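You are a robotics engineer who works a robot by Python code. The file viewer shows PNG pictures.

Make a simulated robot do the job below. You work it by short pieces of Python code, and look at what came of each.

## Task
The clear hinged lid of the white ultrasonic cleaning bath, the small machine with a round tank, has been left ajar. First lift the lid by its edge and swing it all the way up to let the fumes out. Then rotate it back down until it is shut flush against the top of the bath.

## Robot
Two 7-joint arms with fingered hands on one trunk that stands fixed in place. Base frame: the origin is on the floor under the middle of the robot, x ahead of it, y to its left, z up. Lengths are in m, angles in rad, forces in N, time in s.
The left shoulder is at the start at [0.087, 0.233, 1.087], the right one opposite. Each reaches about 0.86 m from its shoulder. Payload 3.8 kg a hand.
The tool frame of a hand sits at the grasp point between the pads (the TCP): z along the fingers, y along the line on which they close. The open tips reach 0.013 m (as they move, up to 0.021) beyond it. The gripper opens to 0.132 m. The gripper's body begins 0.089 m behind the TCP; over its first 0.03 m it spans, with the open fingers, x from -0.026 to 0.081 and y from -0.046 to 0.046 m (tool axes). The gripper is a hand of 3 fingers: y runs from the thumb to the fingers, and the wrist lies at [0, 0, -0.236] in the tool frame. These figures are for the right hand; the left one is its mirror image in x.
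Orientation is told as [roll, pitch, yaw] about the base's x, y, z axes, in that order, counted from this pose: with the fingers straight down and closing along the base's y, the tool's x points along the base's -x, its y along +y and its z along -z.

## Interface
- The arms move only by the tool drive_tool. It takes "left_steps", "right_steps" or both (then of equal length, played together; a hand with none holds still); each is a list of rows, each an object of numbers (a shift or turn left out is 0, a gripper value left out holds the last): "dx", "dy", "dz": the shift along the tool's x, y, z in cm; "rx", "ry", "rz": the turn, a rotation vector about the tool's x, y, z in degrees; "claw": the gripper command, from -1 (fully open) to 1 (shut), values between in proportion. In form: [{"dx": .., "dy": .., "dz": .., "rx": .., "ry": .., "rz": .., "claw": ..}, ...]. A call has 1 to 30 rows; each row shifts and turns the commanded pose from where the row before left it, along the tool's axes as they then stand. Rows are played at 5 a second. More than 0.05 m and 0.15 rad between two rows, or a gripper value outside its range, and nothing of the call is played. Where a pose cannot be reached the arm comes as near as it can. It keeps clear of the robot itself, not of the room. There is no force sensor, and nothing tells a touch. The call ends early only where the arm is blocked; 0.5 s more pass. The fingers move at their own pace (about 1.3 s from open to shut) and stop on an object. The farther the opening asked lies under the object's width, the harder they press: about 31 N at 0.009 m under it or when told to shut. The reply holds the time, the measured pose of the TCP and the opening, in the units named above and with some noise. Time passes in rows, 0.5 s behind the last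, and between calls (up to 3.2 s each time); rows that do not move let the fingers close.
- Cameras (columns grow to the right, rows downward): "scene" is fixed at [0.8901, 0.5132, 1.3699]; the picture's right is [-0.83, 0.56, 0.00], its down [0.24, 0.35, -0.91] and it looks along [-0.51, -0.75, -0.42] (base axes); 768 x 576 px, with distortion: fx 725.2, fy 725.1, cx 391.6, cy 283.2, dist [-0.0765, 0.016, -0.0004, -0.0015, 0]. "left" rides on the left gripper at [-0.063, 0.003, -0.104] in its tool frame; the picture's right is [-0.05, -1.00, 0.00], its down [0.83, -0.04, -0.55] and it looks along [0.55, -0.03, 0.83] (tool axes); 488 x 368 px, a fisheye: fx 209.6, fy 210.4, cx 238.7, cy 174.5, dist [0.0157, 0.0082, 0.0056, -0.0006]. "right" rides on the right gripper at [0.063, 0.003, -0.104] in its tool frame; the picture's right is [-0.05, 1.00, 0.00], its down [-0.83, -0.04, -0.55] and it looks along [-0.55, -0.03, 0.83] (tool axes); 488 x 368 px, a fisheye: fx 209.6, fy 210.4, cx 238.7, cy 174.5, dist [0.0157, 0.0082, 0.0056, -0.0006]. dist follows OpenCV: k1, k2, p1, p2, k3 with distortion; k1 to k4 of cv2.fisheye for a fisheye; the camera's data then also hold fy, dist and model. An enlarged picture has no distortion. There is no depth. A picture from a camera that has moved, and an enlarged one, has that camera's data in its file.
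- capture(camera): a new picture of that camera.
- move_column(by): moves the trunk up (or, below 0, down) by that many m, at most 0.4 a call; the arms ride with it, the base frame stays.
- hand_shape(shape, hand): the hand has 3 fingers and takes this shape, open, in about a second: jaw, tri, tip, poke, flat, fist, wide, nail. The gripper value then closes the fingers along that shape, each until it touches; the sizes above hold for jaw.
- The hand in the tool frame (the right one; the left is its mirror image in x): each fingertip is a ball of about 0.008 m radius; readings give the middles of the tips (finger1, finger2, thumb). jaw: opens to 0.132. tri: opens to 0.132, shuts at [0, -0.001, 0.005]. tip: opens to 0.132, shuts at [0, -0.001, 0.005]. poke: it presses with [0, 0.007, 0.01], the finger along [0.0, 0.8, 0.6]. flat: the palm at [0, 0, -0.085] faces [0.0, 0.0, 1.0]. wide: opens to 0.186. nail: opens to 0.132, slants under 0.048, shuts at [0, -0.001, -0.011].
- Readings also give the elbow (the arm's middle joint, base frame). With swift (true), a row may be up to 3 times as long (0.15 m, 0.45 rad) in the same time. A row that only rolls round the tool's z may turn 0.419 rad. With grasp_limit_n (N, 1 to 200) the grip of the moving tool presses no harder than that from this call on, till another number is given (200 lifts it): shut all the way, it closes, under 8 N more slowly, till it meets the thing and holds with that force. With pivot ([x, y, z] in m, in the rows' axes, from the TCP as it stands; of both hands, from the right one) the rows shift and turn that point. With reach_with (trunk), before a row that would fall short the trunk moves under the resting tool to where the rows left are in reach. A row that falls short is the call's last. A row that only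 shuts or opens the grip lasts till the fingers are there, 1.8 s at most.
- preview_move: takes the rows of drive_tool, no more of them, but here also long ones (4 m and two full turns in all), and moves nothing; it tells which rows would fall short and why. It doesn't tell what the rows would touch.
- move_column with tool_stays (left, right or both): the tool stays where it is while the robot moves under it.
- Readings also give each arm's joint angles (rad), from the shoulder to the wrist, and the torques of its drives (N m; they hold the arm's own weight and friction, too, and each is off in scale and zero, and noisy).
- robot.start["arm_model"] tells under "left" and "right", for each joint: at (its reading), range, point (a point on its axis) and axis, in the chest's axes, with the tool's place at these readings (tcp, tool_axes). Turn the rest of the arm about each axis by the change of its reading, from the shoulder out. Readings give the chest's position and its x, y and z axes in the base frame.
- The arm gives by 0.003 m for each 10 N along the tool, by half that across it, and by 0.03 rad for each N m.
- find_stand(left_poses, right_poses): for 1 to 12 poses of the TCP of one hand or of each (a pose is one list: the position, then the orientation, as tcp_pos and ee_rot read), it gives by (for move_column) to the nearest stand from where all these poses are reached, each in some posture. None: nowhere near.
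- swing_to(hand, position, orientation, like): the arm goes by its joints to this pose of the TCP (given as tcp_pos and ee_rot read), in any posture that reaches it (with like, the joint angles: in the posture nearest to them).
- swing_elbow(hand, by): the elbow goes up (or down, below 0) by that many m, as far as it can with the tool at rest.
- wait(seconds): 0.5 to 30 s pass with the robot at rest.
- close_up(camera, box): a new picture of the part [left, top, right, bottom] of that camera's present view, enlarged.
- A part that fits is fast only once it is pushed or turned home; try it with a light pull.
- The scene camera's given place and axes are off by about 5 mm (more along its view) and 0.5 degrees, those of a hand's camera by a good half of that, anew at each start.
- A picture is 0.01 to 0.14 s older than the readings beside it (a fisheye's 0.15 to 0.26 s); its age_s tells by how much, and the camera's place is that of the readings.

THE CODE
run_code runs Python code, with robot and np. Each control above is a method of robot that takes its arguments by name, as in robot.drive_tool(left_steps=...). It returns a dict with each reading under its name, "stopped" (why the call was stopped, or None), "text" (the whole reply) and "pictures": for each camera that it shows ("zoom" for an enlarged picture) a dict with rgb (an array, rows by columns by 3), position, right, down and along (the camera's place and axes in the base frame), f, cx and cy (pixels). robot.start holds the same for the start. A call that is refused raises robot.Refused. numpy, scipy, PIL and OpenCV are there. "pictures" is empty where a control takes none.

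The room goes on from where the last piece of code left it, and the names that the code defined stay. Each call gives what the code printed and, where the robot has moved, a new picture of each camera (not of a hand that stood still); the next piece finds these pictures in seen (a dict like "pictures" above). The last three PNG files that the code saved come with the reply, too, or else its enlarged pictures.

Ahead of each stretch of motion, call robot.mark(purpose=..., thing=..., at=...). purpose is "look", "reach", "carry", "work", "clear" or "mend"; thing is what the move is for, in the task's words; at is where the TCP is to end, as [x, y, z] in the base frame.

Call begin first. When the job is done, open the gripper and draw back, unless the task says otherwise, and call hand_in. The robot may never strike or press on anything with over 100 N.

Request:
begin()

```text
The code runs in /workdir/runs/start0.
time: 0.0
left_tcp_pos: [0.4533, 0.2014, 1.1148]
left_ee_rot: [0.001, 0.0, -0.001]
left_finger_gap: 0.1319
left_shape: jaw
left_fingertips: [[-0.0121, 0.0738, 0.0054], [0.0123, 0.0737, 0.0051], [0.0003, -0.0748, 0.004]]
left_joint angles: [2.292, 1.255, -1.072, 1.707, -1.105, 2.011, -0.452]
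left_joint torques: [9.85, 1.01, 5.18, -2.96, -0.02, 0.1, -0.1]
left_elbow: [0.3118, 0.4269, 1.2131]
right_tcp_pos: [0.4285, -0.1817, 1.1155]
right_ee_rot: [0.001, 0.0, -0.003]
right_finger_gap: 0.1318
right_shape: jaw
right_fingertips: [[0.0119, 0.0746, 0.005], [-0.0119, 0.0739, 0.0054], [-0.0002, -0.0751, 0.0038]]
right_joint angles: [2.279, 1.236, -1.011, 1.789, 2.082, -2.011, -0.33]
right_joint torques: [11.46, 2.13, 6.57, -2.1, 0.04, 0.02, -0.04]
right_elbow: [0.3191, -0.4239, 1.2089]
trunk travel left (down, up): [-0.375, 0.107]
chest position: [0.0406, -0.0005, 1.074]
chest axes: [[0.8929, 0.0002, -0.4503], [-0.0002, 1.0, 0.0], [0.4503, 0.0001, 0.8929]]
at 0 s; pictures: scene, right, left
```

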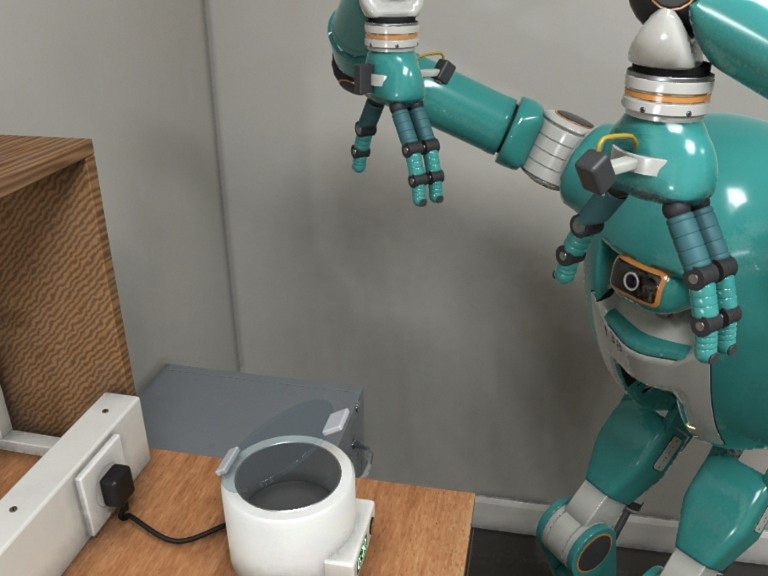

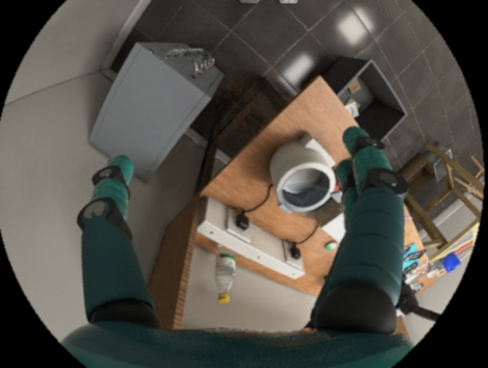

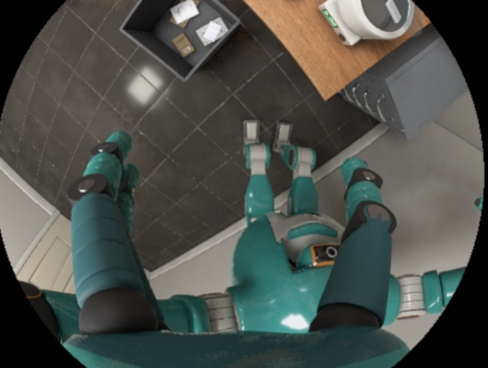

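```python
import cv2, json
from PIL import Image
print({k:(v if k!='pictures' else list(v)) for k,v in robot.start.items() if k not in('text',)})
for c,p in robot.start['pictures'].items():
    print(c,{k:v for k,v in p.items() if k!='rgb'})
z1=robot.close_up(camera='scene',box=[200,380,400,576])
z2=robot.close_up(camera='right',box=[255,125,365,225])
z3=robot.close_up(camera='left',box=[305,0,435,70])
for z in (z1,z2,z3):
    p=z['pictures']['zoom']; print(p['rgb'].shape,{k:v for k,v in p.items() if k!='rgb'})
```

```text
{'stopped': None, 'time': 0.0, 'left_tcp_pos': [0.4533, 0.2014, 1.1148], 'left_ee_rot': [0.001, 0.0, -0.001], 'left_finger_gap': 0.1319, 'left_shape': 'jaw', 'left_fingertips': [[-0.0121, 0.0738, 0.0054], [0.0123, 0.0737, 0.0051], [0.0003, -0.0748, 0.004]], 'left_joint angles': [2.292, 1.255, -1.072, 1.707, -1.105, 2.011, -0.452], 'left_joint torques': [9.85, 1.01, 5.18, -2.96, -0.02, 0.1, -0.1], 'left_elbow': [0.3118, 0.4269, 1.2131], 'right_tcp_pos': [0.4285, -0.1817, 1.1155], 'right_ee_rot': [0.001, 0.0, -0.003], 'right_finger_gap': 0.1318, 'right_shape': 'jaw', 'right_fingertips': [[0.0119, 0.0746, 0.005], [-0.0119, 0.0739, 0.0054], [-0.0002, -0.0751, 0.0038]], 'right_joint angles': [2.279, 1.236, -1.011, 1.789, 2.082, -2.011, -0.33], 'right_joint torques': [11.46, 2.13, 6.57, -2.1, 0.04, 0.02, -0.04], 'right_elbow': [0.3191, -0.4239, 1.2089], 'trunk travel left (down, up)': [-0.375, 0.107], 'chest position': [0.0406, -0.0005, 1.074], 'chest axes': [[0.8929, 0.0002, -0.4503], [-0.0002, 1.0, 0.0], [0.4503, 0.0001, 0.8929]], 'pictures': ['scene', 'right', 'left'], 'arm_model': {'left': {'at': [2.29249, 1.25472, -1.07198, 1.70693, -1.10497, 2.00992, -0.45134], 'range': [[-1.15192, 2.96706], [-0.40143, 2.56563], [-2.56563, 2.56563], [0.03491, 2.51327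], [-2.86234, 2.86234], [-2.00713, 2.00713], [-3.00197, 3.00197]], 'point': [[0.02, 0.1739, 0.0], [0.0353, 0.2329, 0.0324], [0.0773, 0.2974, 0.091], [0.1817, 0.4263, 0.2468], [0.2107, 0.3653, 0.3202], [0.2433, 0.2005, 0.433], [0.2681, 0.2005, 0.3839]], 'axis': [[0.0, -0.9553, -0.2955], [-0.6606, -0.2219, 0.7172], [-0.4338, -0.6669, -0.6059], [0.8733, -0.1456, -0.465], [-0.161, 0.8145, -0.5573], [0.8031, 0.4364, 0.4058], [-0.4508, -0.0003, 0.8926]], 'slides': [False, False, False, False, False, False, False], 'tcp': [0.3498, 0.2006, 0.222], 'tool_axes': [[-0.8926, -0.0002, -0.4508], [-0.0003, 1.0, 0.0002], [0.4508, 0.0003, -0.8926]]}, 'right': {'at': [2.27853, 1.23604, -1.01107, 1.78949, 2.08131, -2.00992, -0.33039], 'range': [[-1.15192, 2.96706], [-0.40143, 2.56563], [-2.56563, 2.56563], [0.03491, 2.51327], [-2.86234, 2.86234], [-2.00713, 2.00713], [-3.00197, 3.00197]], 'point': [[0.02, -0.1739, 0.0], [0.0355, -0.233, 0.0322], [0.0791, -0.2964, 0.0908], [0.1859, -0.4227, 0.2471], [0.2068, -0.3554, 0.3178], [0.2213, -0.1824, 0.4217], [0.246, -0.1823, 0.3726]], 'axis': [[0.0, -0.9553, 0.2955], [0.6501, -0.2245, -0.7259], [0.4506, -0.6554, 0.6062], [-0.8758, -0.1926, 0.4427], [0.0714, 0.8552, 0.5134], [0.8445, -0.3257, 0.4251], [0.45, 0.0013, -0.893]], 'slides': [False, False, False, False, False, False, False], 'tcp': [0.3276, -0.1821, 0.2106], 'tool_axes': [[-0.893, 0.0014, -0.45], [0.0007, 1.0, 0.0017], [0.45, 0.0013, -0.893]]}}}
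scene {'position': array([0.8901, 0.5132, 1.3699]), 'right': array([-0.8252,  0.5649,  0.    ]), 'down': array([ 0.238 ,  0.3477, -0.9069]), 'along': array([-0.5123, -0.7483, -0.4214]), 'f': 725.2, 'cx': 391.6, 'cy': 283.2, 'fy': 725.1, 'dist': array([-0.0765,  0.016 , -0.0004, -0.0015,  0.    ]), 'model': 'radial', 'age_s': 0.123}
right {'position': array([ 0.366 , -0.1788,  1.2192]), 'right': array([5.260e-02, 9.986e-01, 7.000e-04]), 'down': array([ 0.8302, -0.0442,  0.5556]), 'along': array([ 0.5548, -0.0286, -0.8314]), 'f': 209.6, 'cx': 238.7, 'cy': 174.5, 'fy': 210.4, 'dist': array([ 0.0157,  0.0082,  0.0056, -0.0006]), 'model': 'fisheye', 'age_s': 0.226}
left {'position': array([0.5166, 0.2028, 1.2201]), 'right': array([ 5.150e-02, -9.986e-01,  2.000e-04]), 'down': array([-0.8312, -0.0428,  0.5544]), 'along': array([-0.5536, -0.0288, -0.8323]), 'f': 209.6, 'cx': 238.7, 'cy': 174.5, 'fy': 210.4, 'dist': array([ 0.0157,  0.0082,  0.0056, -0.0006]), 'model': 'fisheye', 'age_s': 0.228}
(576, 768, 3) {'position': array([0.8901, 0.5132, 1.3699]), 'right': array([-0.8252,  0.5649,  0.    ]), 'down': array([ 0.238 ,  0.3477, -0.9069]), 'along': array([-0.5123, -0.7483, -0.4214]), 'f': 2077.6, 'cx': 650.3, 'cy': -277.9, 'age_s': 0.123}
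(488, 488, 3) {'position': array([ 0.366 , -0.1788,  1.2192]), 'right': array([5.260e-02, 9.986e-01, 7.000e-04]), 'down': array([ 0.8302, -0.0442,  0.5556]), 'along': array([ 0.5548, -0.0286, -0.8314]), 'f': 789.2, 'cx': -61.8, 'cy': 241.5, 'age_s': 0.226}
(488, 488, 3) {'position': array([0.5166, 0.2028, 1.2201]), 'right': array([ 5.150e-02, -9.986e-01,  2.000e-04]), 'down': array([-0.8312, -0.0428,  0.5544]), 'along': array([-0.5536, -0.0288, -0.8323]), 'f': 272.8, 'cx': -97.2, 'cy': 584.8, 'age_s': 0.228}
at 0 s; pictures: 002_zoom.png, 003_zoom.png, 004_zoom.png
```

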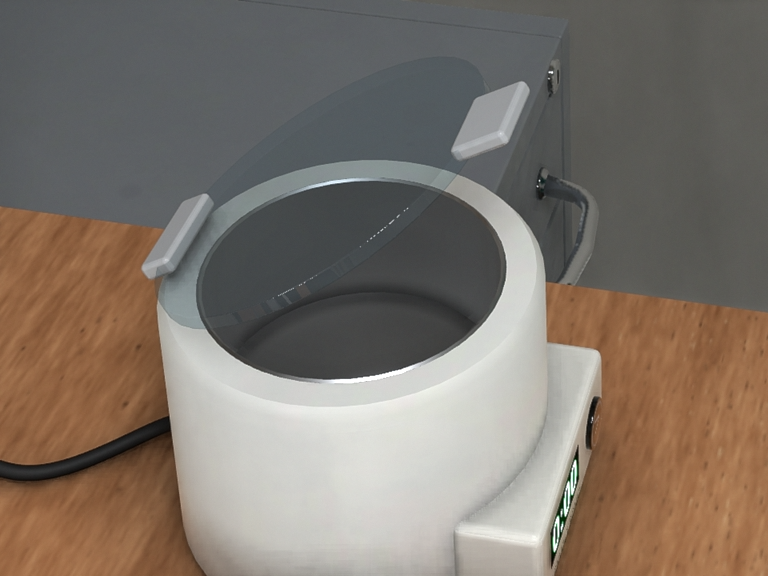

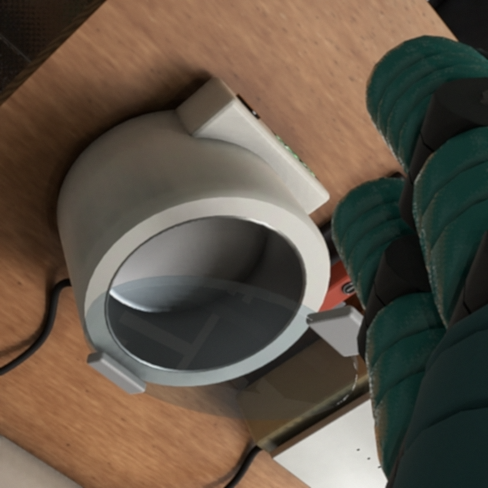

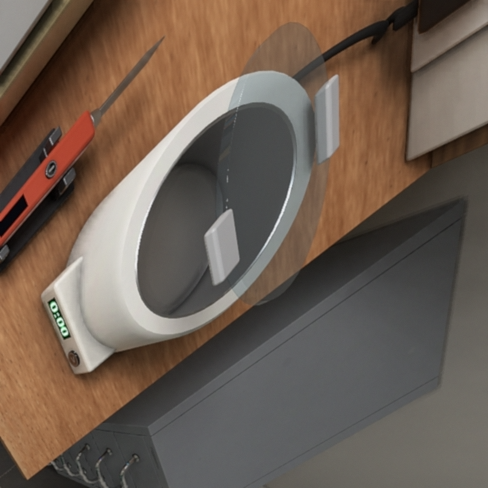

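```python
Z={'s':z1['pictures']['zoom'],'r':z2['pictures']['zoom'],'l':z3['pictures']['zoom']}
def ray(p,u,v):
    if p.get('model')=='fisheye':
        K=np.array([[p['f'],0,p['cx']],[0,p['fy'],p['cy']],[0,0,1]])
        x,y=cv2.fisheye.undistortPoints(np.array([[[u,v]]],float),K,np.array(p['dist'],float))[0,0]
    elif p.get('model')=='radial':
        K=np.array([[p['f'],0,p['cx']],[0,p['fy'],p['cy']],[0,0,1]])
        x,y=cv2.undistortPoints(np.array([[[u,v]]],float),K,np.array(p['dist'],float))[0,0]
    else:
        x=(u-p['cx'])/p['f'];y=(v-p['cy'])/p['f']
    d=p['along']+x*p['right']+y*p['down']
    return np.array(p['position']),d/np.linalg.norm(d)
def proj(p,X):
    X=np.atleast_2d(X)-p['position']
    c=np.stack([X@p['right'],X@p['down'],X@p['along']],1)
    if p.get('model')=='fisheye':
        r=np.hypot(c[:,0],c[:,1]);th=np.arctan2(r,c[:,2]);k=p['dist']
        td=th*(1+k[0]*th**2+k[1]*th**4+k[2]*th**6+k[3]*th**8)
        return np.stack([p['f']*td*c[:,0]/r+p['cx'],p['fy']*td*c[:,1]/r+p['cy']],1)
    if p.get('model')=='radial':
        K=np.array([[p['f'],0,p['cx']],[0,p['fy'],p['cy']],[0,0,1]])
        return cv2.projectPoints(c,np.zeros(3),np.zeros(3),K,np.array(p['dist'],float))[0][:,0]
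    return np.stack([p['f']*c[:,0]/c[:,2]+p['cx'],p['f']*c[:,1]/c[:,2]+p['cy']],1)
def tri(obs):
    A=np.zeros((3,3));b=np.zeros(3);R=[]
    for p,u,v in obs:
        o,d=ray(p,u,v);M=np.eye(3)-np.outer(d,d);A+=M;b+=M@o;R.append((o,M))
    X=np.linalg.solve(A,b)
    return X,[round(float(np.linalg.norm(M@(X-o))),4) for o,M in R]
print('tab',tri([(Z['s'],491,119),(Z['r'],340,328),(Z['l'],222,247)]))
print('hinge',tri([(Z['s'],178,234),(Z['r'],116,372),(Z['l'],328,119)]))
print('tank',tri([(Z['s'],352,281),(Z['r'],205,293),(Z['l'],216,210)]))
a=robot.close_up(camera='scene',box=[270,385,375,465])['pictures']['zoom']
b=robot.close_up(camera='scene',box=[195,425,300,505])['pictures']['zoom']
c=robot.close_up(camera='left',box=[345,0,425,55])['pictures']['zoom']
for p in (a,b,c): print({k:v for k,v in p.items() if k in('f','cx','cy')})
```

```text
tab (array([ 0.60781314, -0.0051491 ,  0.94499336]), [0.0056, 0.0039, 0.0058])
hinge (array([ 0.6922164 , -0.08845999,  0.87925465]), [0.0044, 0.0036, 0.0057])
tank (array([ 0.64813133, -0.04049549,  0.87027469]), [0.0057, 0.0061, 0.0098])
{'f': 5153.6, 'cx': 877.4, 'cy': -724.8}
{'f': 5079.0, 'cx': 1402.1, 'cy': -997.2}
{'f': 320.7, 'cx': -200.0, 'cy': 687.7}
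at 0 s; pictures: 005_zoom.png, 006_zoom.png, 007_zoom.png
```

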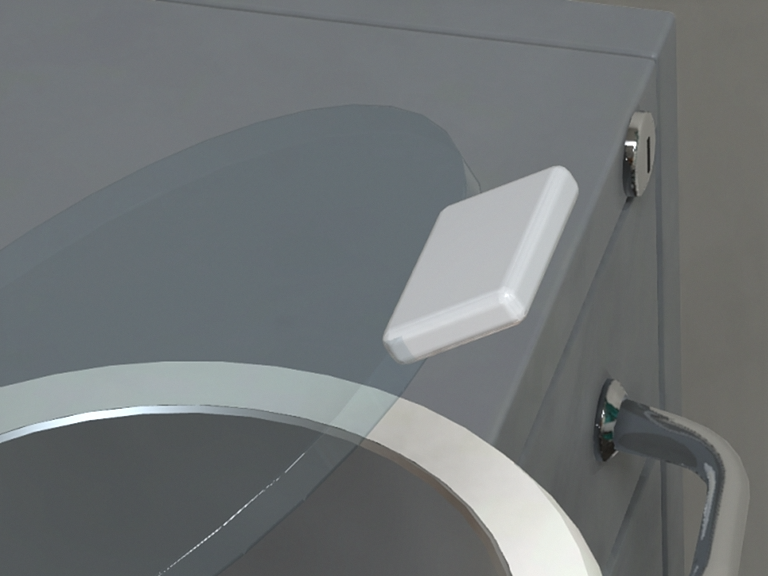

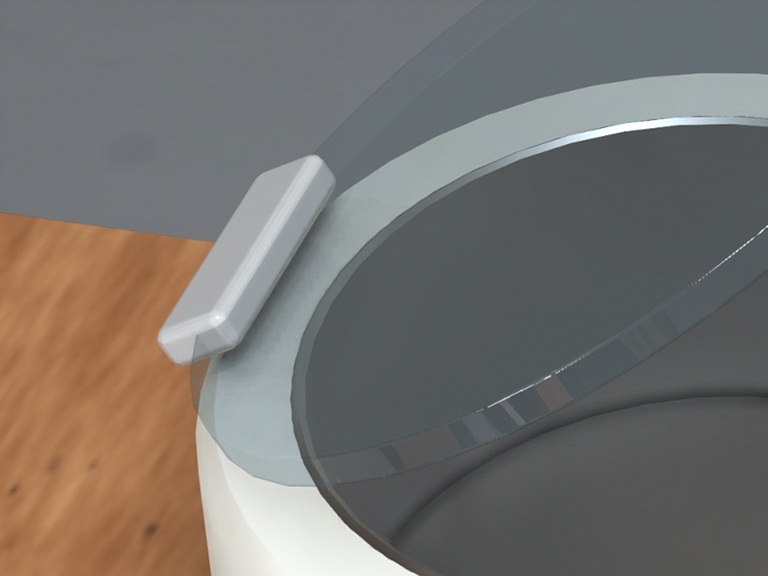

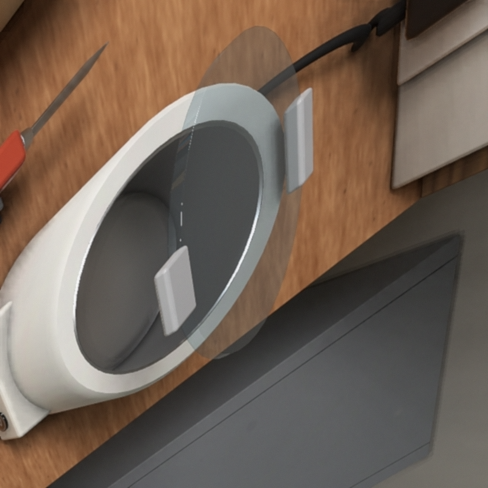

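```python
d=robot.close_up(camera='right',box=[270,155,350,220])['pictures']['zoom']
e=robot.close_up(camera='scene',box=[335,115,475,220])['pictures']['zoom']
f=robot.close_up(camera='scene',box=[535,225,755,390])['pictures']['zoom']
from scipy.spatial.transform import Rotation as Ro
R0=np.diag([-1.,1,-1])
def Rt(rot): return Ro.from_euler('xyz',rot).as_matrix()@R0
S=robot.start
for h,p in (('right',e),('left',f)):
    T=np.array(S[h+'_tcp_pos'])+np.array(S[h+'_fingertips'])@Rt(S[h+'_ee_rot']).T
    print(h,T,proj(p,T),p['f'])
```

```text
right [[ 0.41682387 -0.10705967  1.1105746 ]
 [ 0.44062166 -0.10783067  1.1101739 ]
 [ 0.42847471 -0.25679642  1.1116249 ]] [[504.44567773 469.78819903]
 [408.69428433 491.64168487]
 [ 78.58890135 306.18979716]] 3948.0
left [[0.4654738  0.27519323 1.1094738 ]
 [0.44107371 0.27511733 1.1097737 ]
 [0.4529252  0.12660437 1.1107252 ]] [[558.63559443 456.88792686]
 [628.35734392 422.01118988]
 [ 73.56103289 190.37476959]] 2442.6
at 0 s; pictures: 008_zoom.png, 009_zoom.png, 010_zoom.png
```

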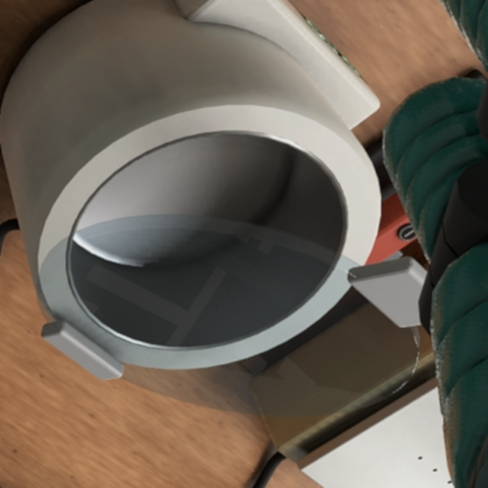

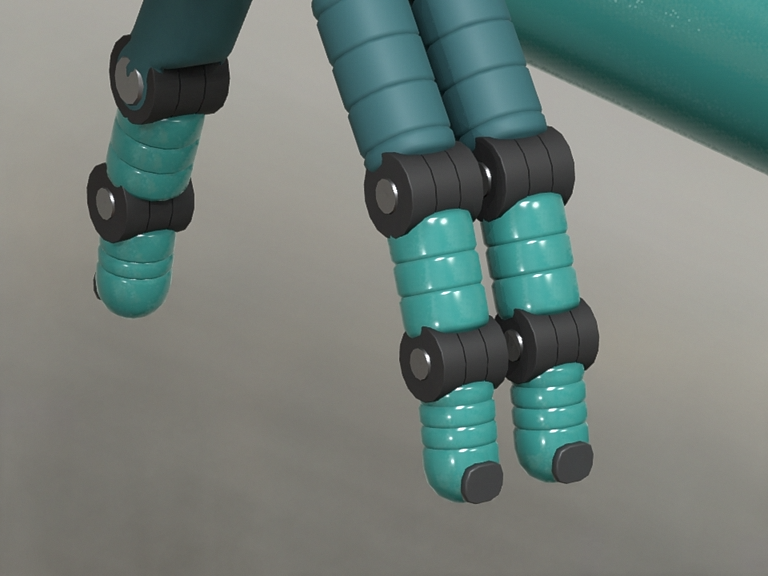

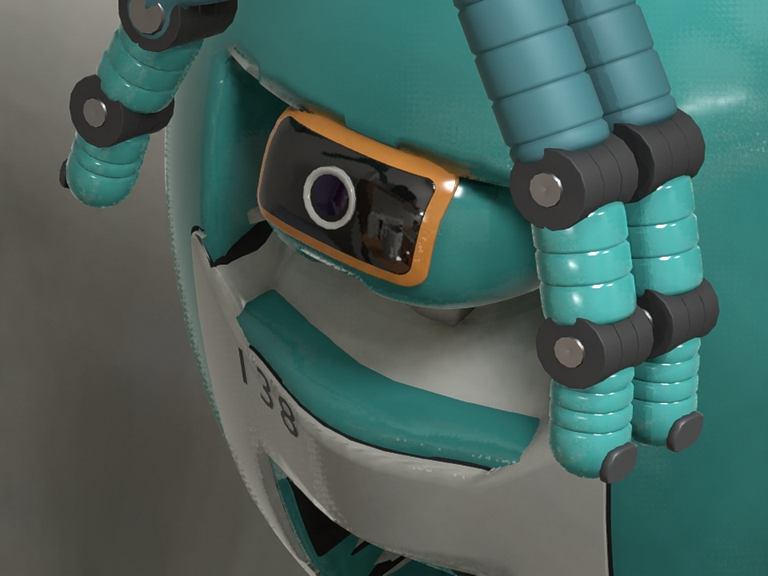

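```python
from scipy.optimize import least_squares
from scipy.ndimage import map_coordinates, gaussian_filter
def adj(p,x):
    q=dict(p);R=Ro.from_rotvec(x[3:6]).as_matrix()
    q['position']=np.array(p['position'])+x[:3]
    for k in('right','down','along'): q[k]=R@p[k]
    return q
tipsR=np.array(S['right_tcp_pos'])+np.array(S['right_fingertips'])@Rt(S['right_ee_rot']).T
tipsL=np.array(S['left_tcp_pos'])+np.array(S['left_fingertips'])@Rt(S['left_ee_rot']).T
# rim points (inner boundary of the white top ring)
rim={'s':(Z['s'],[(197,292),(208,252),(290,192),(352,178),(400,178),(450,194),(490,223),(506,262),(495,305),(400,373),(330,384),(270,376),(225,352)]),
     'r':(d,[(66,262),(100,189),(160,145),(230,130),(300,146),(348,215),(320,281),(250,330),(170,347),(95,320)]),
     'l':(c,[(76,320),(95,240),(150,163),(215,121),(262,170),(240,262),(180,343),(115,374)])}
def circ_res(p,pts,C,r):
    out=[]
    for u,v in pts:
        o,dd=ray(p,u,v);X=o+dd*(C[2]-o[2])/dd[2]
        out.append(np.hypot(*(X-C)[:2])-r)
    return np.array(out)
def res(x):
    cs={'s':x[0:6],'r':x[6:12],'l':x[12:18]};C=x[18:21];r=x[21];T=x[22:25];H=x[25:28]
    o=[x[0:3]/0.005,x[3:6]/0.008,x[6:9]/0.003,x[9:12]/0.005,x[12:15]/0.003,x[15:18]/0.005]
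    o.append((proj(adj(e,cs['s']),tipsR)-[(551,447),(461,467),(133,283)]).ravel()/5)
    o.append((proj(adj(f,cs['s']),tipsL)-[(588,441),(664,416),(101,175)]).ravel()/5)
    for k,(p,pts) in rim.items(): o.append(circ_res(adj(p,cs[k]),pts,C,r)/0.001)
    o.append((proj(adj(a,cs['s']),T)[0]-(482,264.5))/3);o.append((proj(adj(b,cs['s']),H)[0]-(247,260))/3)
    o.append((proj(adj(c,cs['l']),T)[0]-(176,291))/1);o.append((proj(adj(c,cs['l']),H)[0]-(300,140))/1)
    o.append((proj(adj(d,cs['r']),T)[0]-(392,292))/6);o.append((proj(adj(d,cs['r']),H)[0]-(82.5,351))/1.5)
    return np.concatenate(o)
x0=np.r_[np.zeros(18),0.648,-0.04,0.87,0.055,0.608,-0.005,0.945,0.692,-0.088,0.879]
sol=least_squares(res,x0,x_scale=0.01);x=sol.x
np.set_printoptions(precision=4,suppress=True,linewidth=150)
print(x[:18].reshape(3,6));print('C',x[18:21],'r',x[21],'T',x[22:25],'H',x[25:28]);print(res(x).round(1))
cov=np.linalg.inv(sol.jac.T@sol.jac);print(np.sqrt(np.diag(cov))[18:])
v=x[22:25]-x[25:28];print(np.linalg.norm(v),np.degrees(np.arctan2(v[1],v[0])),np.degrees(np.arctan2(v[2],np.hypot(*v[:2]))))
v=x[18:21]-x[25:28];print(v,np.hypot(*v[:2]),np.degrees(np.arctan2(v[1],v[0])))
CS={'s':x[0:6],'r':x[6:12],'l':x[12:18]}
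```

```text
[[ 0.002   0.0004  0.0002  0.0047 -0.0036  0.0114]
 [-0.0002 -0.0005  0.001   0.0008 -0.0033 -0.    ]
 [-0.0026  0.0041  0.0017 -0.0004  0.0006 -0.001 ]]
C [ 0.6502 -0.0433  0.8666] r 0.05549989043258335 T [ 0.6121 -0.0048  0.942 ] H [ 0.6984 -0.0896  0.8741]
[ 0.4  0.1  0.   0.6 -0.4  1.4 -0.1 -0.2  0.3  0.2 -0.7 -0.  -0.9  1.4  0.6 -0.1  0.1 -0.2  0.7 -0.2 -0.4  0.1 -0.8 -0.4  0.6  0.9 -0.5 -1.   0.8
  0.4  0.2  0.9  0.4  0.6  1.1 -0.2  0.1 -0.  -0.2  0.2  0.7  1.1  0.9 -0.  -1.6 -0.3  0.1  0.3  1.5 -0.3 -1.5  0.2  0.1 -0.3 -1.3 -2.2  0.6 -0.
 -1.2 -0.9  1.  -0.6 -0.  -0.7 -0.  -0.   0.4  0.3  0.5  1.4 -0.1  0.7 -0.4]
[0.0015 0.0022 0.0021 0.0003 0.0014 0.002  0.0018 0.0015 0.0025 0.0021]
0.13870862941573084 135.5073062011371 29.334102803050726
[-0.0482  0.0463 -0.0074] 0.06682923560302503 136.14344480440965
at 0 s; pictures: none, as the robot has not moved
```

```python
C=x[18:21].copy();T=x[22:25].copy();H=x[25:28].copy()
yaw=np.radians(135.7);U=np.array([np.cos(yaw),np.sin(yaw),0]);Zv=np.array([0,0,1.]);W=np.cross(U,Zv)  # rot about W lifts U to Z
print(U,W)
def lidax(th):
    th=np.radians(th);return np.cos(th)*U+np.sin(th)*Zv, -np.sin(th)*U+np.cos(th)*Zv
def onplane(p,u,v,P,n):
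    o,dd=ray(p,u,v);return o+dd*((P-o)@n)/(dd@n)
l,n=lidax(29.3)
aa=adj(a,CS['s']);bb=adj(b,CS['s']);ss=adj(Z['s'],CS['s']);cc=adj(c,CS['l']);dd_=adj(d,CS['r'])
for nm,p,pts,off in (('tab top',aa,[(443,209),(563,168),(507,296),(385,338)],0.0025),('tab bot',aa,[(525,320),(578,192),(402,364)],-0.0025),
   ('hinge top',bb,[(260,175),(317,155),(217,316),(158,338)],0.003),('hinge bot',bb,[(336,182),(238,346),(178,366)],-0.003),
   ('lid edge',ss,[(214,206),(270,148),(340,96),(400,66),(440,57),(470,66),(486,88)],0.0015),('lid edge l',cc,[(250,26),(285,50),(298,90),(296,220),(270,305),(215,359),(180,330),(172,170),(195,80)],0)):
    print(nm,[ ((onplane(p,u,v,H+n*off,n)-H)@np.array([l,W,n]).T).round(4).tolist() for u,v in pts])
# rim outer
print([ (np.hypot(*(onplane(ss,u,v,C,Zv)-C)[:2])).round(4) for u,v in [(370,160),(535,260),(340,405),(240,385),(470,180)]])
z4=robot.close_up(camera='scene',box=[0,330,330,576])['pictures']['zoom']
z5=robot.close_up(camera='right',box=[180,120,380,320])['pictures']['zoom']
z6=robot.close_up(camera='left',box=[230,0,488,150])['pictures']['zoom']
```

```text
[-0.7157  0.6984  0.    ] [ 0.6984  0.7157 -0.    ]
tab top [[0.1293, -0.0145, 0.0025], [0.15, -0.0134, 0.0025], [0.1494, 0.0164, 0.0025], [0.1292, 0.0157, 0.0025]]
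tab bot [[0.1489, 0.0152, -0.0025], [0.1491, -0.0147, -0.0025], [0.1287, 0.015, -0.0025]]
hinge top [[-0.0042, -0.0187, 0.003], [0.0073, -0.0182, 0.003], [0.0065, 0.0193, 0.003], [-0.0047, 0.0194, 0.003]]
hinge bot [[0.0063, -0.0194, -0.003], [0.006, 0.0189, -0.003], [-0.0057, 0.0184, -0.003]]
lid edge [[0.014, -0.0094, 0.0015], [0.0275, -0.0381, 0.0015], [0.0523, -0.0587, 0.0015], [0.0785, -0.0644, 0.0015], [0.0989, -0.059, 0.0015], [0.1177, -0.0426, 0.0015], [0.1312, -0.0213, 0.0015]]
lid edge l [[0.0446, 0.0666, 0.0], [0.0128, 0.0443, 0.0], [0.0009, 0.0228, 0.0], [0.0087, -0.0356, 0.0], [0.0455, -0.0637, 0.0], [0.1125, -0.0548, -0.0], [0.1413, -0.0188, 0.0], [0.1246, 0.0485, 0.0], [0.0959, 0.0693, 0.0]]
[np.float64(0.0669), np.float64(0.0661), np.float64(0.0661), np.float64(0.0646), np.float64(0.0664)]
at 0 s; pictures: 011_zoom.png, 012_zoom.png, 013_zoom.png
```

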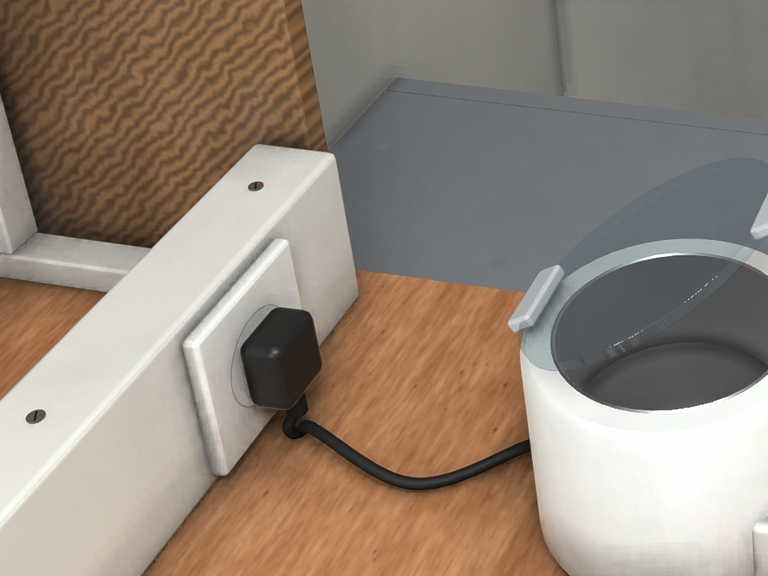

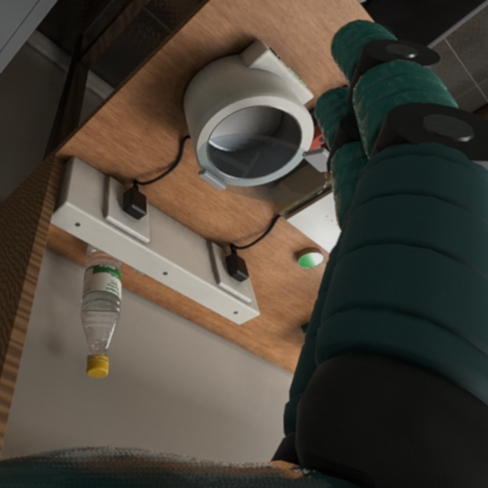

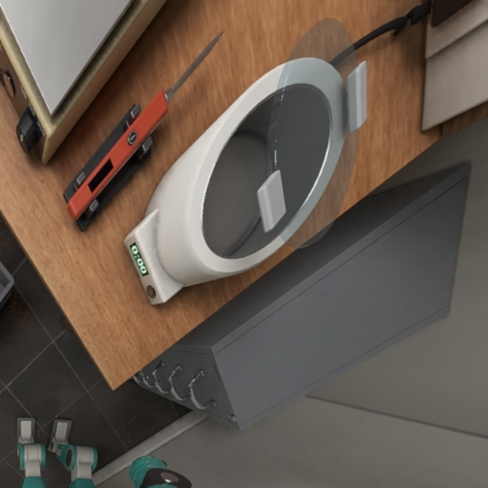

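```python
B=np.array([U,W,Zv]).T
def loc(X): 
    q=(np.array(X)-H)@B; q[...,2]+=H[2]; return q.round(4)
s0=adj(S['pictures']['scene'],CS['s']);r0=adj(S['pictures']['right'],CS['r']);l0=adj(S['pictures']['left'],CS['l'])
s4=adj(z4,CS['s']);r5=adj(z5,CS['r']);l6=adj(z6,CS['l']);rz=adj(Z['r'],CS['r']);lz=adj(Z['l'],CS['l'])
for nm,obs in {'bench corner':[(s0,474,493),(r0,320,75),(l6,112,390)],
  'bar foot':[(s4,358,298),(r5,73,157),(l6,422,131)],
  'bar top':[(s4,333,155),(r5,68,203)],
  'screw':[(s4,255,186),(r5,77,224)],
  'panel far top':[(ss,598,351),(rz,236,93)],
  'panel near top':[(ss,541,543),(rz,329,195),(lz,42,296)]}.items():
    X,er=tri(obs);print(nm,X,loc(X),er)
X,_=tri([(s4,358,298),(r5,73,157),(l6,422,131)])
for w in (-0.11,-0.13,-0.15):
    print(w,[loc(onplane(s0,u,v,H+W*w,W)) for u,v in [(92,140),(135,393),(0,134)]])
im=Image.fromarray(S['pictures']['right']['rgb']).resize((1464,1104),Image.LANCZOS);im.save('r0.png')
im=Image.fromarray(S['pictures']['scene']['rgb']).resize((1536,1152),Image.LANCZOS);im.save('s0.png')
```

```text
bench corner [ 0.4222 -0.0012  0.7581] [ 0.2593 -0.1297  0.7581] [0.0038, 0.0009, 0.003]
bar foot [ 0.7402 -0.2832  0.7638] [-0.1652 -0.1094  0.7638] [0.0018, 0.0029, 0.0014]
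bar top [ 0.7402 -0.2787  0.8636] [-0.1621 -0.1062  0.8636] [0.0008, 0.0008]
screw [ 0.7829 -0.272   0.8639] [-0.188  -0.0716  0.8639] [0.0006, 0.0006]
panel far top [ 0.5573 -0.0202  0.8005] [ 0.1494 -0.0489  0.8005] [0.0025, 0.0025]
panel near top [0.6248 0.052  0.7977] [0.1515 0.0499 0.7977] [0.0056, 0.0034, 0.0086]
-0.11 [array([-0.1654, -0.11  ,  1.1848]), array([-0.1678, -0.11  ,  0.8664]), array([-0.2776, -0.11  ,  1.1876])]
-0.13 [array([-0.1787, -0.13  ,  1.1793]), array([-0.1811, -0.13  ,  0.8515]), array([-0.2942, -0.13  ,  1.1822])]
-0.15 [array([-0.1919, -0.15  ,  1.1738]), array([-0.1944, -0.15  ,  0.8366]), array([-0.3107, -0.15  ,  1.1769])]
at 0 s; pictures: r0.png, s0.png
```

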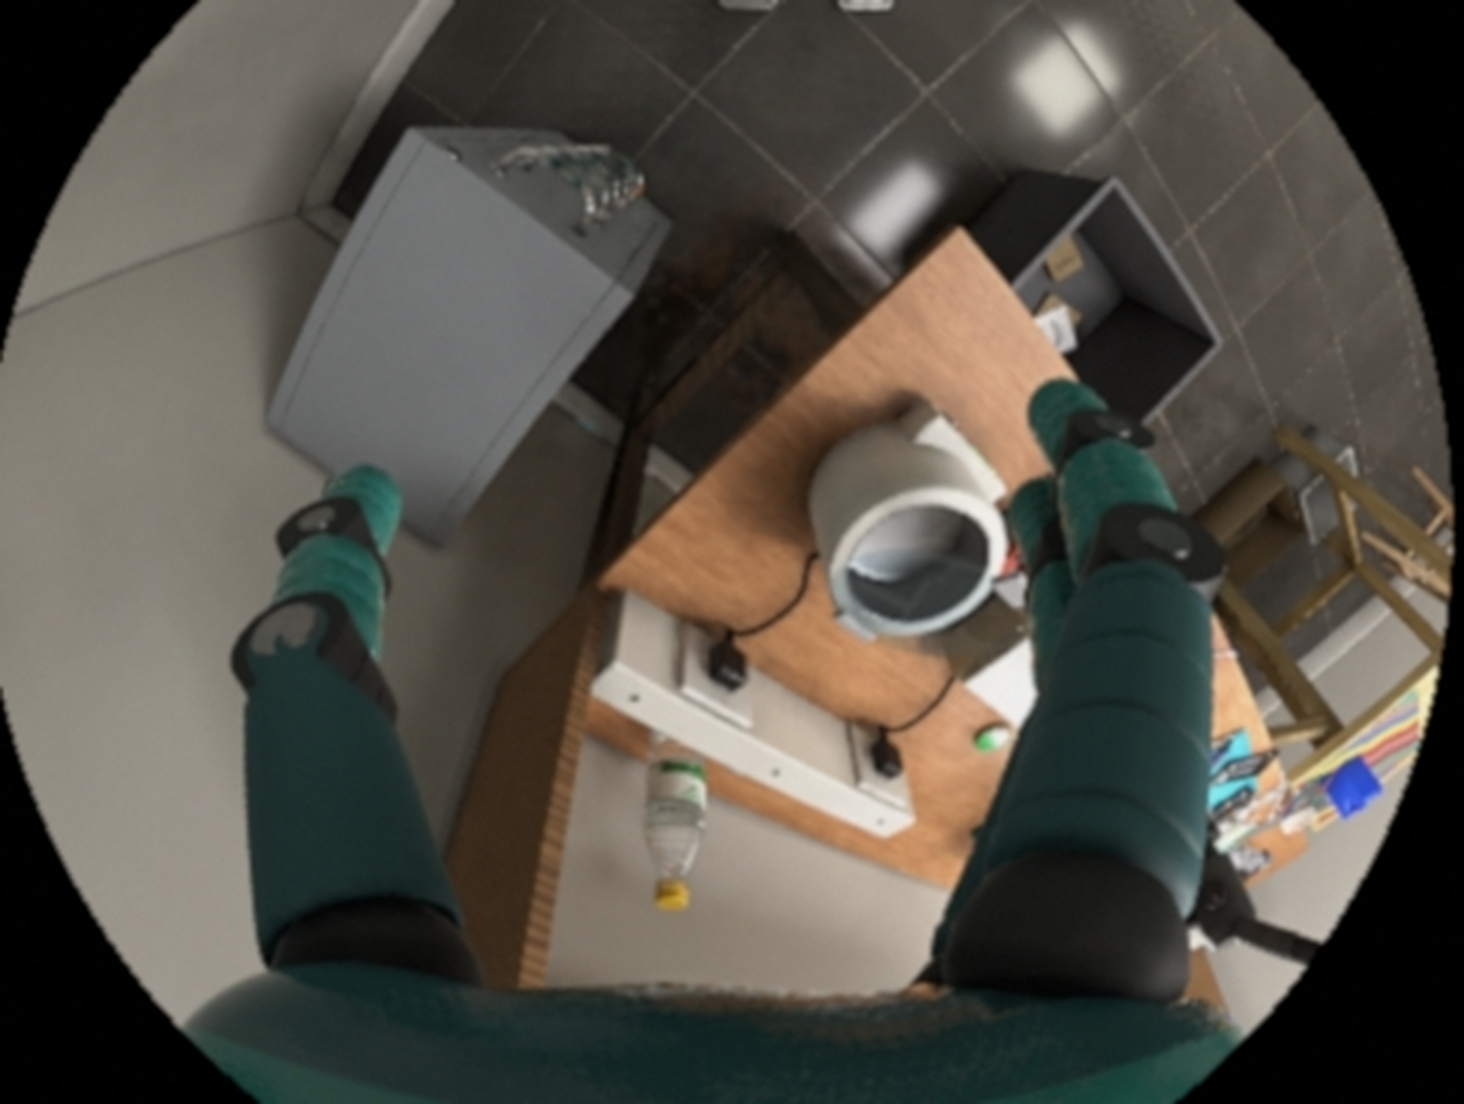

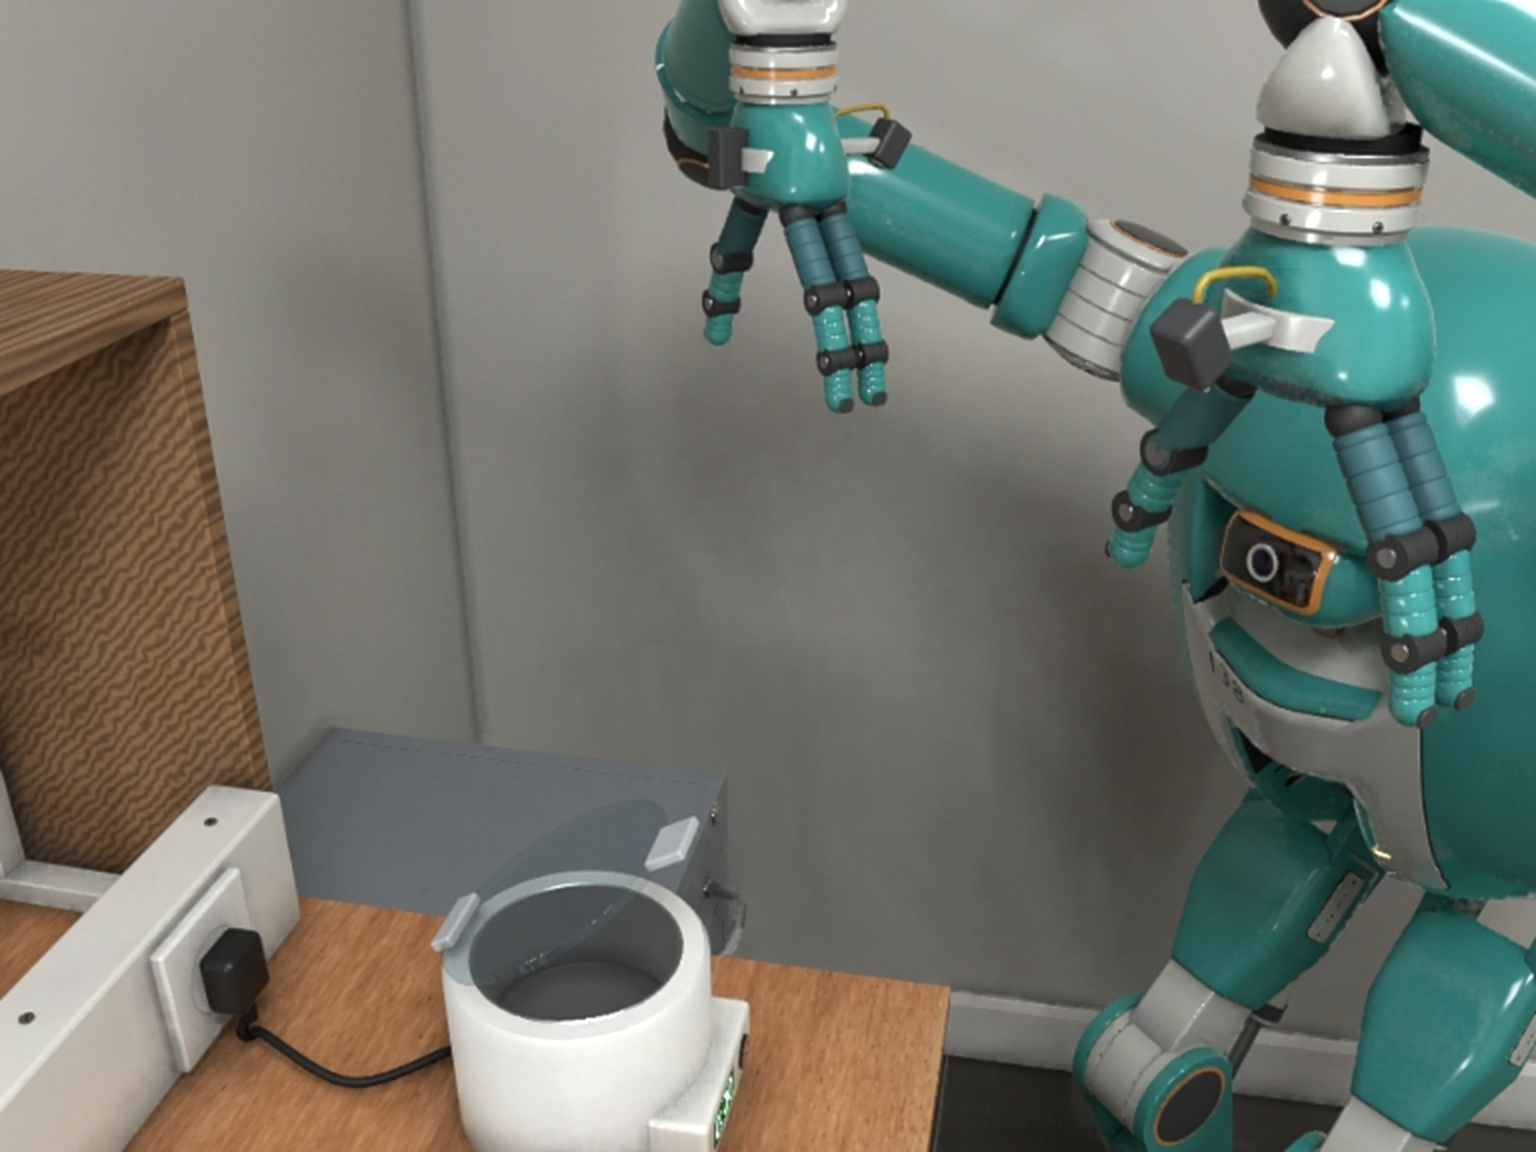

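```python
AM=S['arm_model']['right'];CP=np.array(S['chest position']);CA=np.array(S['chest axes']).T
def fk(q):
    R=np.eye(3);t=np.zeros(3);pts=[]
    for i in range(7):
        ax=np.array(AM['axis'][i]);p=np.array(AM['point'][i])
        pts.append(CP+CA@(R@p+t))
        Ri=Ro.from_rotvec(ax/np.linalg.norm(ax)*(q[i]-AM['at'][i])).as_matrix()
        t=R@(p-Ri@p)+t;R=R@Ri
    return CP+CA@(R@np.array(AM['tcp'])+t),CA@R@np.array(AM['tool_axes']).T,np.array(pts)
print(fk(AM['at'])[:2])
def gpose(th,al,r=0.141,w=0,nn=0,sgn=1,lag=0):
    l,n=lidax(th);P=H+l*r+W*w+n*nn
    l,n=lidax(th-lag);al=np.radians(al)
    z=-np.cos(al)*l+np.sin(al)*W;y=sgn*n
    return P,np.array([np.cross(y,z),y,z]).T
rg=np.array(AM['range'])
def ik(P,R,q0):
    def f(q):
        p,r,_=fk(q);return np.r_[(p-P)*100,Ro.from_matrix(r@R.T).as_rotvec()*30,(q-q0)*0.1]
    s=least_squares(f,np.clip(q0,rg[:,0]+1e-3,rg[:,1]-1e-3),bounds=(rg[:,0],rg[:,1]));return s.x,np.linalg.norm(f(s.x)[:6])
from scipy.spatial.transform import Slerp
P0=np.array(S['right_tcp_pos']);Rs=Rt(S['right_ee_rot'])
for sgn in(1,-1):
  for al in (45,60):
    q=np.array(AM['at']);P,R=gpose(29,al,sgn=sgn);sl=Slerp([0,1],Ro.from_matrix([Rs,R]))
    print('sgn',sgn,'al',al,'turn',np.degrees(Ro.from_matrix(R@Rs.T).magnitude()))
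    for s in np.linspace(0,1,10): q,er=ik(P0+(P-P0)*s,sl(s).as_matrix(),q)
    for th in list(range(29,120,10))+list(range(109,-2,-10)):
        q,er=ik(*gpose(th,al,sgn=sgn),q)
        if th in(29,69,119,-1):print(th,q.round(2),round(er,2),'elbow',fk(q)[2][3].round(3),'wrist',loc(fk(q)[2][5]))
```

```text
(array([ 0.428 , -0.1825,  1.1145]), array([[-1.    ,  0.0012, -0.0003],
       [ 0.0012,  1.    ,  0.0013],
       [ 0.0003,  0.0012, -1.    ]]))
sgn 1 al 45 turn 121.40648179855225
29 [ 1.69  0.71 -1.2   2.04  0.15 -1.62  1.88] 0.0 elbow [ 0.392 -0.32   1.007] wrist [ 0.2694 -0.1672  1.0235]
69 [ 1.68  0.87 -0.71  1.77  0.94 -1.35  1.75] 0.0 elbow [ 0.377 -0.373  1.036] wrist [ 0.1104 -0.1672  1.1617]
119 [ 1.82  0.71 -0.4   0.6   1.6  -1.47  1.18] 0.0 elbow [ 0.4   -0.319  1.066] wrist [-0.1494 -0.1672  1.1435]
69 [ 1.65  0.84 -0.66  1.77  0.91 -1.39  1.72] 0.0 elbow [ 0.378 -0.367  1.025] wrist [ 0.1103 -0.1672  1.1617]
29 [ 1.64  0.68 -1.14  2.04  0.12 -1.63  1.83] 0.0 elbow [ 0.388 -0.318  0.991] wrist [ 0.2694 -0.1672  1.0235]
-1 [ 1.61  0.54 -1.57  1.85 -0.43 -1.73  1.81] 0.0 elbow [ 0.383 -0.28   0.954] wrist [ 0.3081 -0.1672  0.8688]
sgn 1 al 60 turn 116.6927200182555
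29 [ 1.41  0.78 -0.98  2.12 -0.01 -1.27  1.7 ] 0.0 elbow [ 0.352 -0.369  0.945] wrist [ 0.2266 -0.2047  0.9998]
69 [ 1.47  0.92 -0.6   1.89  0.85 -1.07  1.72] 0.0 elbow [ 0.35  -0.405  0.992] wrist [ 0.0928 -0.2047  1.116 ]
119 [ 1.53  0.79 -0.3   1.04  1.65 -1.19  1.34] 0.0 elbow [ 0.37  -0.371  0.994] wrist [-0.1257 -0.2047  1.1007]
69 [ 1.44  0.88 -0.54  1.88  0.83 -1.12  1.67] 0.0 elbow [ 0.35  -0.397  0.978] wrist [ 0.0928 -0.2047  1.116 ]
29 [ 1.36  0.75 -0.92  2.12 -0.02 -1.27  1.64] 0.0 elbow [ 0.346 -0.364  0.928] wrist [ 0.2266 -0.2047  0.9998]
-1 [ 1.28  0.67 -1.22  1.96 -0.63 -1.24  1.57] 0.0 elbow [ 0.328 -0.351  0.89 ] wrist [ 0.2591 -0.2047  0.8696]
sgn -1 al 45 turn 97.81673042870634
29 [ 2.13  0.76 -1.69  2.05  0.37 -1.51 -0.82] 0.0 elbow [ 0.401 -0.299  1.132] wrist [ 0.2695 -0.1671  1.0235]
69 [ 2.13  1.09 -1.39  1.79  1.16 -0.95 -1.14] 0.0 elbow [ 0.358 -0.394  1.16 ] wrist [ 0.1104 -0.1671  1.1618]
119 [ 1.93  0.83 -1.    0.61  2.15 -1.31 -2.01] 0.0 elbow [ 0.394 -0.338  1.097] wrist [-0.1494 -0.1671  1.1436]
69 [ 2.02  1.07 -1.25  1.79  1.13 -1.03 -1.18] 0.0 elbow [ 0.363 -0.395  1.136] wrist [ 0.1104 -0.1671  1.1618]
29 [ 2.01  0.77 -1.56  2.05  0.31 -1.55 -0.93] 0.0 elbow [ 0.402 -0.31   1.1  ] wrist [ 0.2695 -0.1671  1.0235]
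-1 [ 1.94  0.48 -1.93  1.85 -0.11 -1.83 -0.97] 0.0 elbow [ 0.409 -0.233  1.042] wrist [ 0.3081 -0.1671  0.8687]
sgn -1 al 60 turn 107.94312024388346
29 [ 1.96  0.92 -1.62  2.13  0.05 -1.26 -0.86] 0.0 elbow [ 0.385 -0.361  1.096] wrist [ 0.2267 -0.2047  0.9998]
69 [ 2.07  1.21 -1.48  1.91  0.85 -0.62 -0.91] 0.0 elbow [ 0.338 -0.427  1.151] wrist [ 0.0929 -0.2047  1.1161]
119 [ 1.74  1.04 -1.    1.05  2.28 -0.88 -1.95] 0.0 elbow [ 0.36  -0.409  1.068] wrist [-0.1257 -0.2047  1.1007]
69 [ 1.86  1.17 -1.2   1.9   0.89 -0.75 -1.08] 0.0 elbow [ 0.343 -0.432  1.106] wrist [ 0.0929 -0.2047  1.1161]
29 [ 1.77  0.91 -1.4   2.13  0.04 -1.27 -1.05] 0.0 elbow [ 0.379 -0.373  1.046] wrist [ 0.2267 -0.2047  0.9998]
-1 [ 1.68  0.72 -1.69  1.96 -0.48 -1.46 -1.2 ] 0.0 elbow [ 0.386 -0.328  0.992] wrist [ 0.2592 -0.2047  0.8696]
at 0 s; pictures: none, as the robot has not moved
```

```python
AL=47
def grip(th,r=0.137,w=0.002,nn=0.0,back=0.0,lag=0):
    P,R=gpose(th,AL,r=r,w=w,nn=nn,lag=lag);return P-R[:,2]*(0.005+back),R
def claw(g): return float(np.clip(1-2*g/0.132,-1,1))
def rows_of(cur,poses,claws=None):
    P,R=cur;out=[]
    for i,(P1,R1) in enumerate(poses):
        dp=R.T@(P1-P)*100;rv=np.degrees(Ro.from_matrix(R.T@R1).as_rotvec())
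        row=dict(dx=dp[0],dy=dp[1],dz=dp[2],rx=rv[0],ry=rv[1],rz=rv[2]);row={k:round(float(v),4) for k,v in row.items()}
        if claws is not None and claws[i] is not None: row['claw']=round(claws[i],4)
        out.append(row);P,R=P1,R1
    return out
def ease(N,a=0.25):
    t=(np.arange(N)+0.5)/N;v=np.minimum(1,np.minimum(t/a,(1-t)/a)*0.85+0.15);return np.cumsum(v)/v.sum()
cur=(P0.copy(),Rs.copy())
Pg,Rg=grip(29.3,back=0.04)
ss_=ease(20);sl=Slerp([0,1],Ro.from_matrix([Rs,Rg]))
c1=P0+(Pg-P0)*0.3;c2=Pg-Rg[:,2]*0.06
poses=[((1-s)**3*P0+3*s*(1-s)**2*c1+3*s*s*(1-s)*c2+s**3*Pg,sl(min(s,1)).as_matrix()) for s in ss_]
cl=[claw(0.132+(0.04-0.132)*min(1,s*1.2)) for s in ss_]
rows=rows_of(cur,poses,cl)
print(Pg,max(np.linalg.norm([r['rx'],r['ry'],r['rz']]) for r in rows),max(np.linalg.norm([r['dx'],r['dy'],r['dz']]) for r in rows))
print(robot.preview_move(right_steps=rows)['text'])
more=[grip(t) for t in (29.3,50,70,90,110,90,60,30,10,0)]
print(robot.preview_move(right_steps=rows_of(cur,poses[1::2]+more))['text'])
```

```text
[ 0.5721 -0.0095  0.9561] 7.667717177882867 2.064505715661742
every row is in reach
right fingertips at the last pose, as now bent (base frame): [[0.603, -0.023, 1.023], [0.602, -0.046, 1.014], [0.549, 0.016, 0.889]]
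every row is in reach
right fingertips at the last pose, as now bent (base frame): [[0.601, 0.019, 0.947], [0.602, -0.005, 0.947], [0.6, 0.007, 0.798]]
at 0 s; pictures: scene
```

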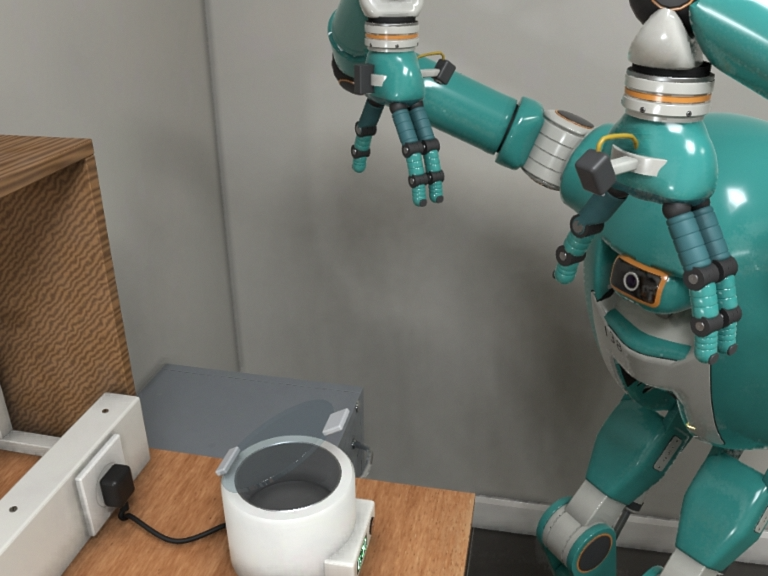

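```python
def show(r):
    P=np.array(r['right_tcp_pos']);R=Rt(r['right_ee_rot'])
    print('stopped',r['stopped'],'t',r['time'],'tcp',P,'err mm',((P-cur[0])*1000).round(1),'rot err deg',np.degrees(Ro.from_matrix(R@cur[1].T).as_rotvec()).round(2))
    print('gap',r['right_finger_gap'],'tips',r['right_fingertips']);print('q',r['right_joint angles'],'tau',r['right_joint torques'],'elbow',r['right_elbow'],'chest',r['chest position'])
def tipsW(r): return np.array(r['right_tcp_pos'])+np.array(r['right_fingertips'])@Rt(r['right_ee_rot']).T
def go(poses,claws=None,**k):
    global cur
    r=robot.drive_tool(right_steps=rows_of(cur,poses,claws),**k);cur=poses[-1];show(r);return r
robot.mark(purpose='reach',thing='edge of the clear lid of the ultrasonic cleaning bath',at=grip(29.3)[0].round(4).tolist())
r1=go(poses,cl);print(r1['text'])
a1=robot.close_up(camera='scene',box=[300,360,440,465])['pictures']['zoom']
b1=robot.close_up(camera='right',box=[150,90,330,270])['pictures']['zoom']
print(proj(adj(a1,CS['s']),np.vstack([tipsW(r1),T])),proj(b1,np.vstack([tipsW(r1),T,H])))
```

```text
stopped None t 4.4 tcp [ 0.5717 -0.0088  0.9559] err mm [-0.4  0.7 -0.2] rot err deg [ 0.11 -0.26 -0.09]
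gap 0.0394 tips [[0.0114, 0.0282, 0.0047], [-0.0115, 0.0284, 0.0048], [-0.0005, -0.0294, 0.0036]]
q [1.831, 0.782, -1.363, 2.199, 0.218, -1.676, 2.072] tau [13.02, 3.9, 7.77, 0.43, -0.89, -0.17, 0.02] elbow [0.3941, -0.328, 1.0581] chest [0.0397, -0.0002, 1.0784]
time: 4.4
left_tcp_pos: [0.4535, 0.2014, 1.1147]
left_ee_rot: [0.001, 0.0, -0.001]
left_finger_gap: 0.1319
left_shape: jaw
left_fingertips: [[-0.0121, 0.0738, 0.0054], [0.0123, 0.0737, 0.0051], [0.0003, -0.0748, 0.004]]
left_joint angles: [2.279, 1.257, -1.075, 1.714, -1.108, 2.0, -0.454]
left_joint torques: [10.03, 1.05, 5.18, -3.13, -0.03, 0.05, -0.1]
left_elbow: [0.3154, 0.4265, 1.2196]
right_tcp_pos: [0.5717, -0.0088, 0.9559]
right_ee_rot: [1.21, 0.368, -1.592]
right_finger_gap: 0.0394
right_shape: jaw
right_fingertips: [[0.0114, 0.0282, 0.0047], [-0.0115, 0.0284, 0.0048], [-0.0005, -0.0294, 0.0036]]
right_joint angles: [1.831, 0.782, -1.363, 2.199, 0.218, -1.676, 2.072]
right_joint torques: [13.02, 3.9, 7.77, 0.43, -0.89, -0.17, 0.02]
right_elbow: [0.3941, -0.328, 1.0581]
right joints allow a turn about the tool's z of: [2.443, -6.283]
trunk travel left (down, up): [-0.375, 0.107]
chest position: [0.0397, -0.0002, 1.0784]
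chest axes: [[0.8958, -0.0001, -0.4444], [0.0, 1.0, -0.0001], [0.4444, 0.0001, 0.8958]]
[[308.7993  96.04  ]
 [251.1572  80.3308]
 [435.5221 328.0896]
 [197.8632 338.3179]] [[354.6808 149.6007]
 [348.7609 229.7432]
 [121.0399 205.9069]
 [240.1132 136.9459]
 [248.6297 234.1173]]
at 4 s; pictures: scene, right, 018_zoom.png, 019_zoom.png
```

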